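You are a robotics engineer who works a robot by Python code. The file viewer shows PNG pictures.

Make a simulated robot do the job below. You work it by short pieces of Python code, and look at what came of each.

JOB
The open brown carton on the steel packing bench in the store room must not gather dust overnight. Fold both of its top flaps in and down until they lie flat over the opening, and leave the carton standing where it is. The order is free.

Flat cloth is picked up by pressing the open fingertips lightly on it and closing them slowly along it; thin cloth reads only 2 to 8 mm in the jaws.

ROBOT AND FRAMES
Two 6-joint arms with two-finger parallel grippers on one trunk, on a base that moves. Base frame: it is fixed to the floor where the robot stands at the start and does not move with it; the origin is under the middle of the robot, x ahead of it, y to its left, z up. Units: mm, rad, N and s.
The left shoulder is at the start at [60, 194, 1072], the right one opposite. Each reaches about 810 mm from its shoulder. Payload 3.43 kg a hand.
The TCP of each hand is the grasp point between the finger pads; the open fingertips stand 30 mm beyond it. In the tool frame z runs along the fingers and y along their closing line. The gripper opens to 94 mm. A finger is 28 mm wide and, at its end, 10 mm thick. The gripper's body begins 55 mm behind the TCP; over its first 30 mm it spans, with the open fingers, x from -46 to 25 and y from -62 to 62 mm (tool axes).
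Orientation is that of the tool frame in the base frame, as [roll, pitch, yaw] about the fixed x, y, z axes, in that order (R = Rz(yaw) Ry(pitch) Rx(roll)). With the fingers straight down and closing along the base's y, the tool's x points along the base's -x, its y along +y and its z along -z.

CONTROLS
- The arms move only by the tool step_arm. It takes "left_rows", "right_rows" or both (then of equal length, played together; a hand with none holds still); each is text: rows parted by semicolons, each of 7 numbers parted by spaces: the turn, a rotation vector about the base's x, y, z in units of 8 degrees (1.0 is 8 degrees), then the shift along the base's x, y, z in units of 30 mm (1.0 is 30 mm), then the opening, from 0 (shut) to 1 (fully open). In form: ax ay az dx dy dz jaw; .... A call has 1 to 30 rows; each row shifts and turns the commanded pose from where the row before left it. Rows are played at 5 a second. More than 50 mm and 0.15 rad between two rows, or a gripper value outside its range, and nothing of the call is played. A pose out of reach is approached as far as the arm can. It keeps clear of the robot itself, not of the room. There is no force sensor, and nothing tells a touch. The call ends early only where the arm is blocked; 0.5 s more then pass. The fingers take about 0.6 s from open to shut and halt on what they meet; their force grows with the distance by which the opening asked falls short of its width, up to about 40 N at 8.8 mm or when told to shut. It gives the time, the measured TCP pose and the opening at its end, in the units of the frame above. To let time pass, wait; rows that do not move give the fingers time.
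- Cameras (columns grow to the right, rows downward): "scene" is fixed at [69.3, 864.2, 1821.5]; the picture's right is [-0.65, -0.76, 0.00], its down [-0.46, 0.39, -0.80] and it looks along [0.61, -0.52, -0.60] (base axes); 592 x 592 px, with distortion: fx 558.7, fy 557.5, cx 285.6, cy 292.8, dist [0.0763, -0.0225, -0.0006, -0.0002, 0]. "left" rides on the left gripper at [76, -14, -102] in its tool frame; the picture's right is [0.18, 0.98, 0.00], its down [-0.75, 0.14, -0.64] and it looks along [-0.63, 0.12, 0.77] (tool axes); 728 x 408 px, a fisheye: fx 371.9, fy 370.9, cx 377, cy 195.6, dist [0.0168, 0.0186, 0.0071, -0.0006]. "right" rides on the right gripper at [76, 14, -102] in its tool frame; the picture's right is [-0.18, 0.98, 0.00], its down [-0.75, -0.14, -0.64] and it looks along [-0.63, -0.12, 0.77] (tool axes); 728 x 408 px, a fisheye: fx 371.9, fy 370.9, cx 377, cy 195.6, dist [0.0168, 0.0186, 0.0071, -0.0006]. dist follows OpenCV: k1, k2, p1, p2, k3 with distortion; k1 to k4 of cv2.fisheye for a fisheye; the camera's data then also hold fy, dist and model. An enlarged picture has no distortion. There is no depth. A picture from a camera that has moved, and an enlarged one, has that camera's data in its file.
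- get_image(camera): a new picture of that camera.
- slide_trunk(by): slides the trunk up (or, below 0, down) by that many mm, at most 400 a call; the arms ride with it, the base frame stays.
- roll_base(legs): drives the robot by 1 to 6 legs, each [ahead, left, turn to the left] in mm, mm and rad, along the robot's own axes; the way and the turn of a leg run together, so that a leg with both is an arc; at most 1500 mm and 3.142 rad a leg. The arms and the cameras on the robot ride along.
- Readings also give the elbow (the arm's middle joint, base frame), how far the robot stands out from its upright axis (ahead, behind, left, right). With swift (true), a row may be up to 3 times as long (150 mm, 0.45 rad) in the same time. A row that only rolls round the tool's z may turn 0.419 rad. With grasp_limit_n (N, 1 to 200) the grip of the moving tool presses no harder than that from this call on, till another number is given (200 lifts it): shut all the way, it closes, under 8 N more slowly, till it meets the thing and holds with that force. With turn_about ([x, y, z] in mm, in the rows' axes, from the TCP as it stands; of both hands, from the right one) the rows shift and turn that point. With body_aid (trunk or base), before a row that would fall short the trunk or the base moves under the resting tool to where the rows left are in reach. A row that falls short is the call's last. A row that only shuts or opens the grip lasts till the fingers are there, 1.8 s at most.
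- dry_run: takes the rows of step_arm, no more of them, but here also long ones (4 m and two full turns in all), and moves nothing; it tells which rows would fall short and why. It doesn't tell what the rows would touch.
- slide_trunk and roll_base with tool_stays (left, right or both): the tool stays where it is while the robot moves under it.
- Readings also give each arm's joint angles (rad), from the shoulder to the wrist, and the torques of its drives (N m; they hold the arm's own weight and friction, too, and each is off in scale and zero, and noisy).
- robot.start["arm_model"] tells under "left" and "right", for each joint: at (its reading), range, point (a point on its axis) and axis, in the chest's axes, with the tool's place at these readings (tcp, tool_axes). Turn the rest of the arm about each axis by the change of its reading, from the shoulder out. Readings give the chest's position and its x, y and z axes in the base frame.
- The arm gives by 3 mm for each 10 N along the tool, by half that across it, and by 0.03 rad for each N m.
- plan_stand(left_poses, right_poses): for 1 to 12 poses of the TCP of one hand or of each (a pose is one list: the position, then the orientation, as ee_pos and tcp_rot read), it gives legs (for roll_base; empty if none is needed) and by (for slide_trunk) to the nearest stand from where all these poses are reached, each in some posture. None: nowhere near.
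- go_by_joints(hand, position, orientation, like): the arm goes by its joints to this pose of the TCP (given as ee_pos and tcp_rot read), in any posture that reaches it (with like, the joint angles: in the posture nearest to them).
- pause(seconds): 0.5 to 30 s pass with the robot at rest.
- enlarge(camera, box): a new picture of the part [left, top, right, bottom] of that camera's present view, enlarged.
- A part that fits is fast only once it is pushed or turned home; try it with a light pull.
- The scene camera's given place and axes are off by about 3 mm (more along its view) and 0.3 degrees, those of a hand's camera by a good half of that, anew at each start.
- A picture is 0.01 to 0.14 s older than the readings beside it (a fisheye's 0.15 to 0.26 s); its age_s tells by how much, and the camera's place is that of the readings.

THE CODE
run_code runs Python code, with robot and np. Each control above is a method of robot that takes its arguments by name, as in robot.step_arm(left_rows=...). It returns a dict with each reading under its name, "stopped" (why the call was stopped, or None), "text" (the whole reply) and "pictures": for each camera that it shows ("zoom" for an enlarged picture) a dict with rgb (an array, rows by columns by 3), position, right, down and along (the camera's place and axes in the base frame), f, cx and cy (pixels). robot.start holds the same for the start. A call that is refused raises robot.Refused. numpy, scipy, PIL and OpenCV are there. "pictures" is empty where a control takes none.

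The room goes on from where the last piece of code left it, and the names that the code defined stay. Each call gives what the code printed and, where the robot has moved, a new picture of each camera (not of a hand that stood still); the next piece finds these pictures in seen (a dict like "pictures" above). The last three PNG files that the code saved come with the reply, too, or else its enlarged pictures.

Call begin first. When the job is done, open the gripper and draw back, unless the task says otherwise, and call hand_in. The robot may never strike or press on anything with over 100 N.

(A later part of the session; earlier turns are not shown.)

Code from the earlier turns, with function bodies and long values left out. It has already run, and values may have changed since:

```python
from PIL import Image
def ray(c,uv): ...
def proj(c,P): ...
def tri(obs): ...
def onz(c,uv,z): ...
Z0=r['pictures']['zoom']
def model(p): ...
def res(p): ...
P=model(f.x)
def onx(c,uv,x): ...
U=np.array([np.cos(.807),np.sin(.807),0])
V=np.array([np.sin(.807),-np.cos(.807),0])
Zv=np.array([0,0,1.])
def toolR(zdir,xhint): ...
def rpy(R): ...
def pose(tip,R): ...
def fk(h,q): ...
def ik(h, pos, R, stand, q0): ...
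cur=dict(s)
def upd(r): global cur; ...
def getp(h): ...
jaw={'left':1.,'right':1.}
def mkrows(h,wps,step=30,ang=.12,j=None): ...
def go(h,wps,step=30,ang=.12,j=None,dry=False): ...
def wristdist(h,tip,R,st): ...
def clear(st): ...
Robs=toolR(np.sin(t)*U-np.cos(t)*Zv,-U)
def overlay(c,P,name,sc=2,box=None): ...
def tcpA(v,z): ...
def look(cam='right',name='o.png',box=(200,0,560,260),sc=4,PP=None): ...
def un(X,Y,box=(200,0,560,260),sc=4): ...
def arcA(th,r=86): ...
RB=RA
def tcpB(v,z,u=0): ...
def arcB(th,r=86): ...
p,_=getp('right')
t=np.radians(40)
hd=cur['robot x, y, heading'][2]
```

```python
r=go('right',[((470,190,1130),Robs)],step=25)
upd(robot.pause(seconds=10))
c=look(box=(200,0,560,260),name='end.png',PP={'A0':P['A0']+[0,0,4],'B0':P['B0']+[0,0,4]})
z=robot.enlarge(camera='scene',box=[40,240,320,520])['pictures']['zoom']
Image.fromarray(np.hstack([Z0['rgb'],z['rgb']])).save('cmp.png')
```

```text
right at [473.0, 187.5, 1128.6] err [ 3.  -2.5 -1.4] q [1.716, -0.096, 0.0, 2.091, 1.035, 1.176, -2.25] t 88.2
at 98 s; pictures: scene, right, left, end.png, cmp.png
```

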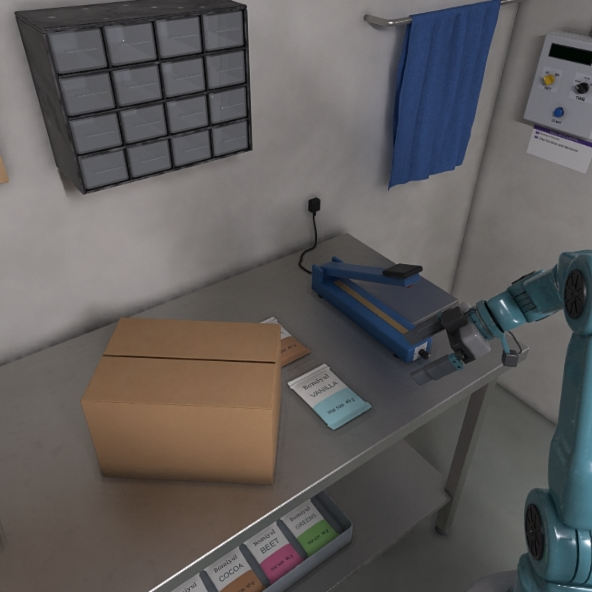

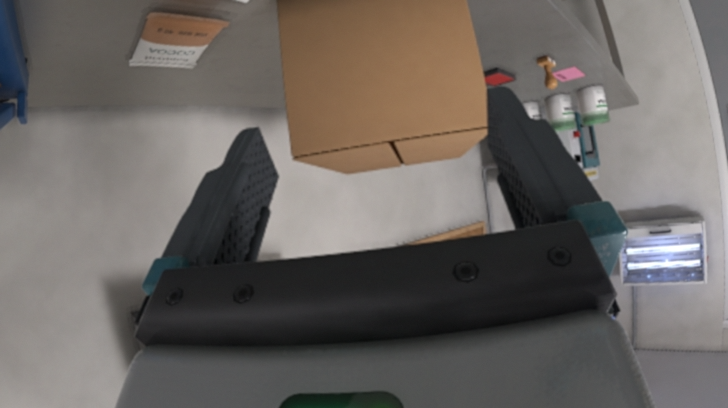

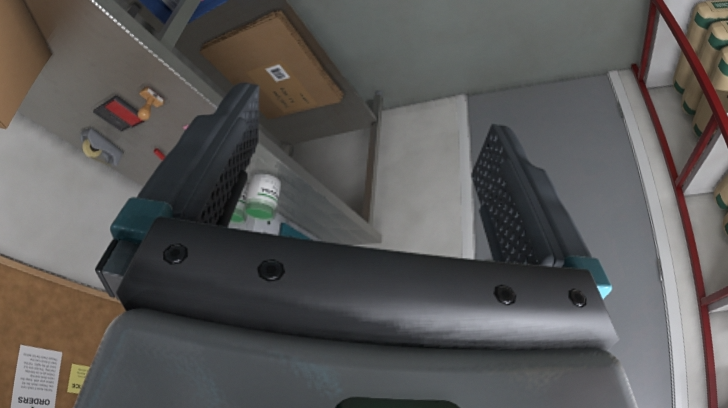

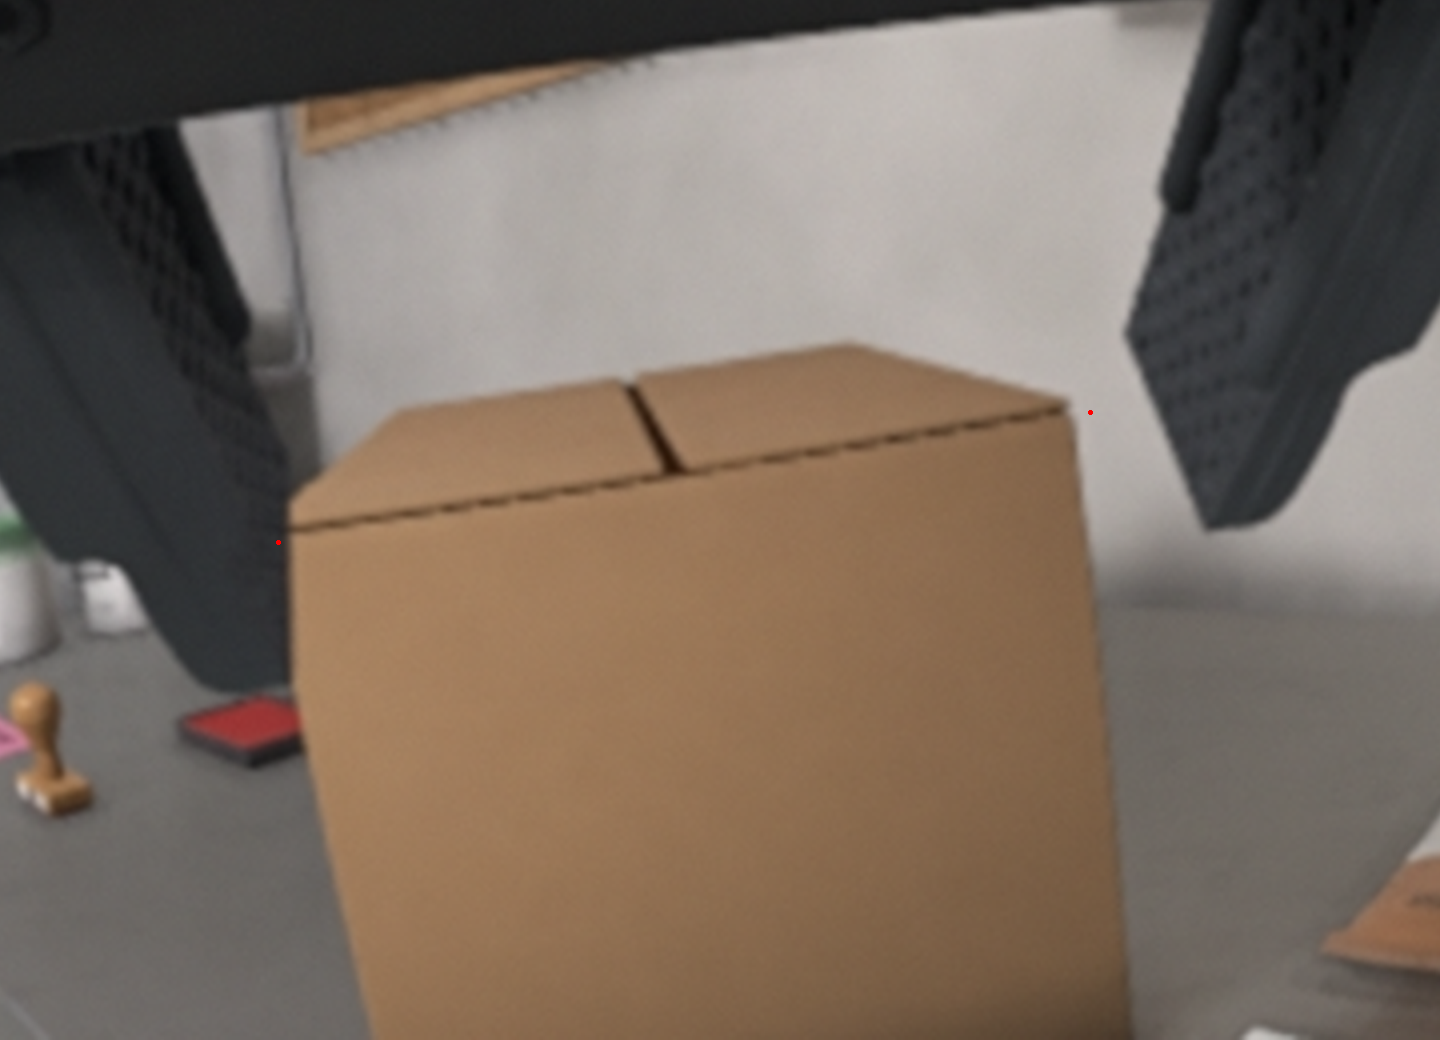

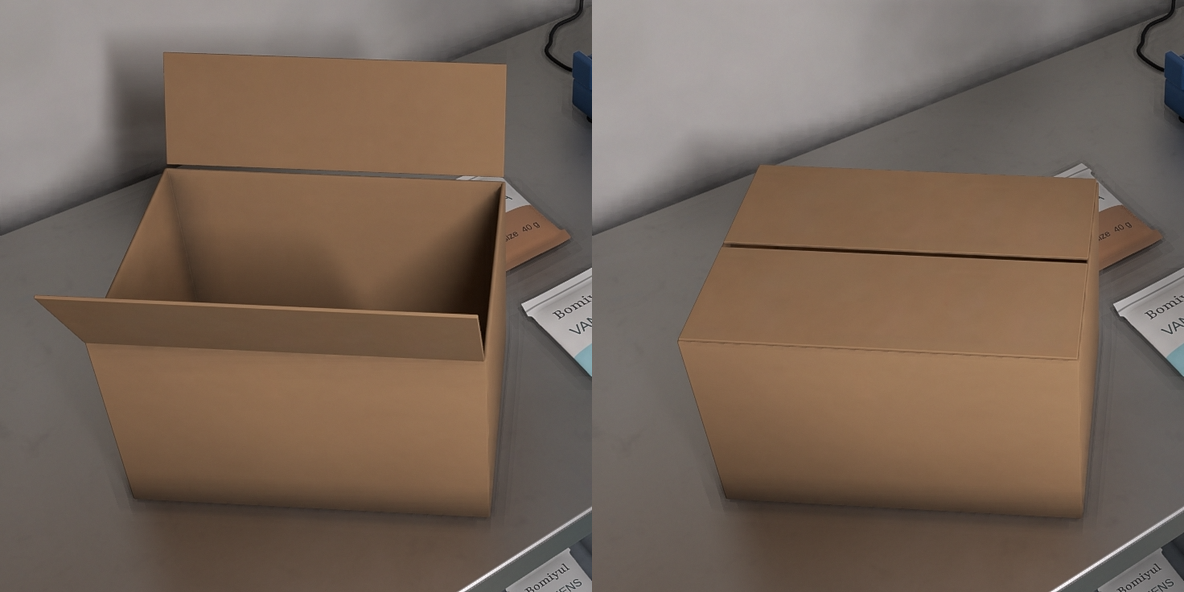

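Request:
hand_in()

```text
Handed in.
```

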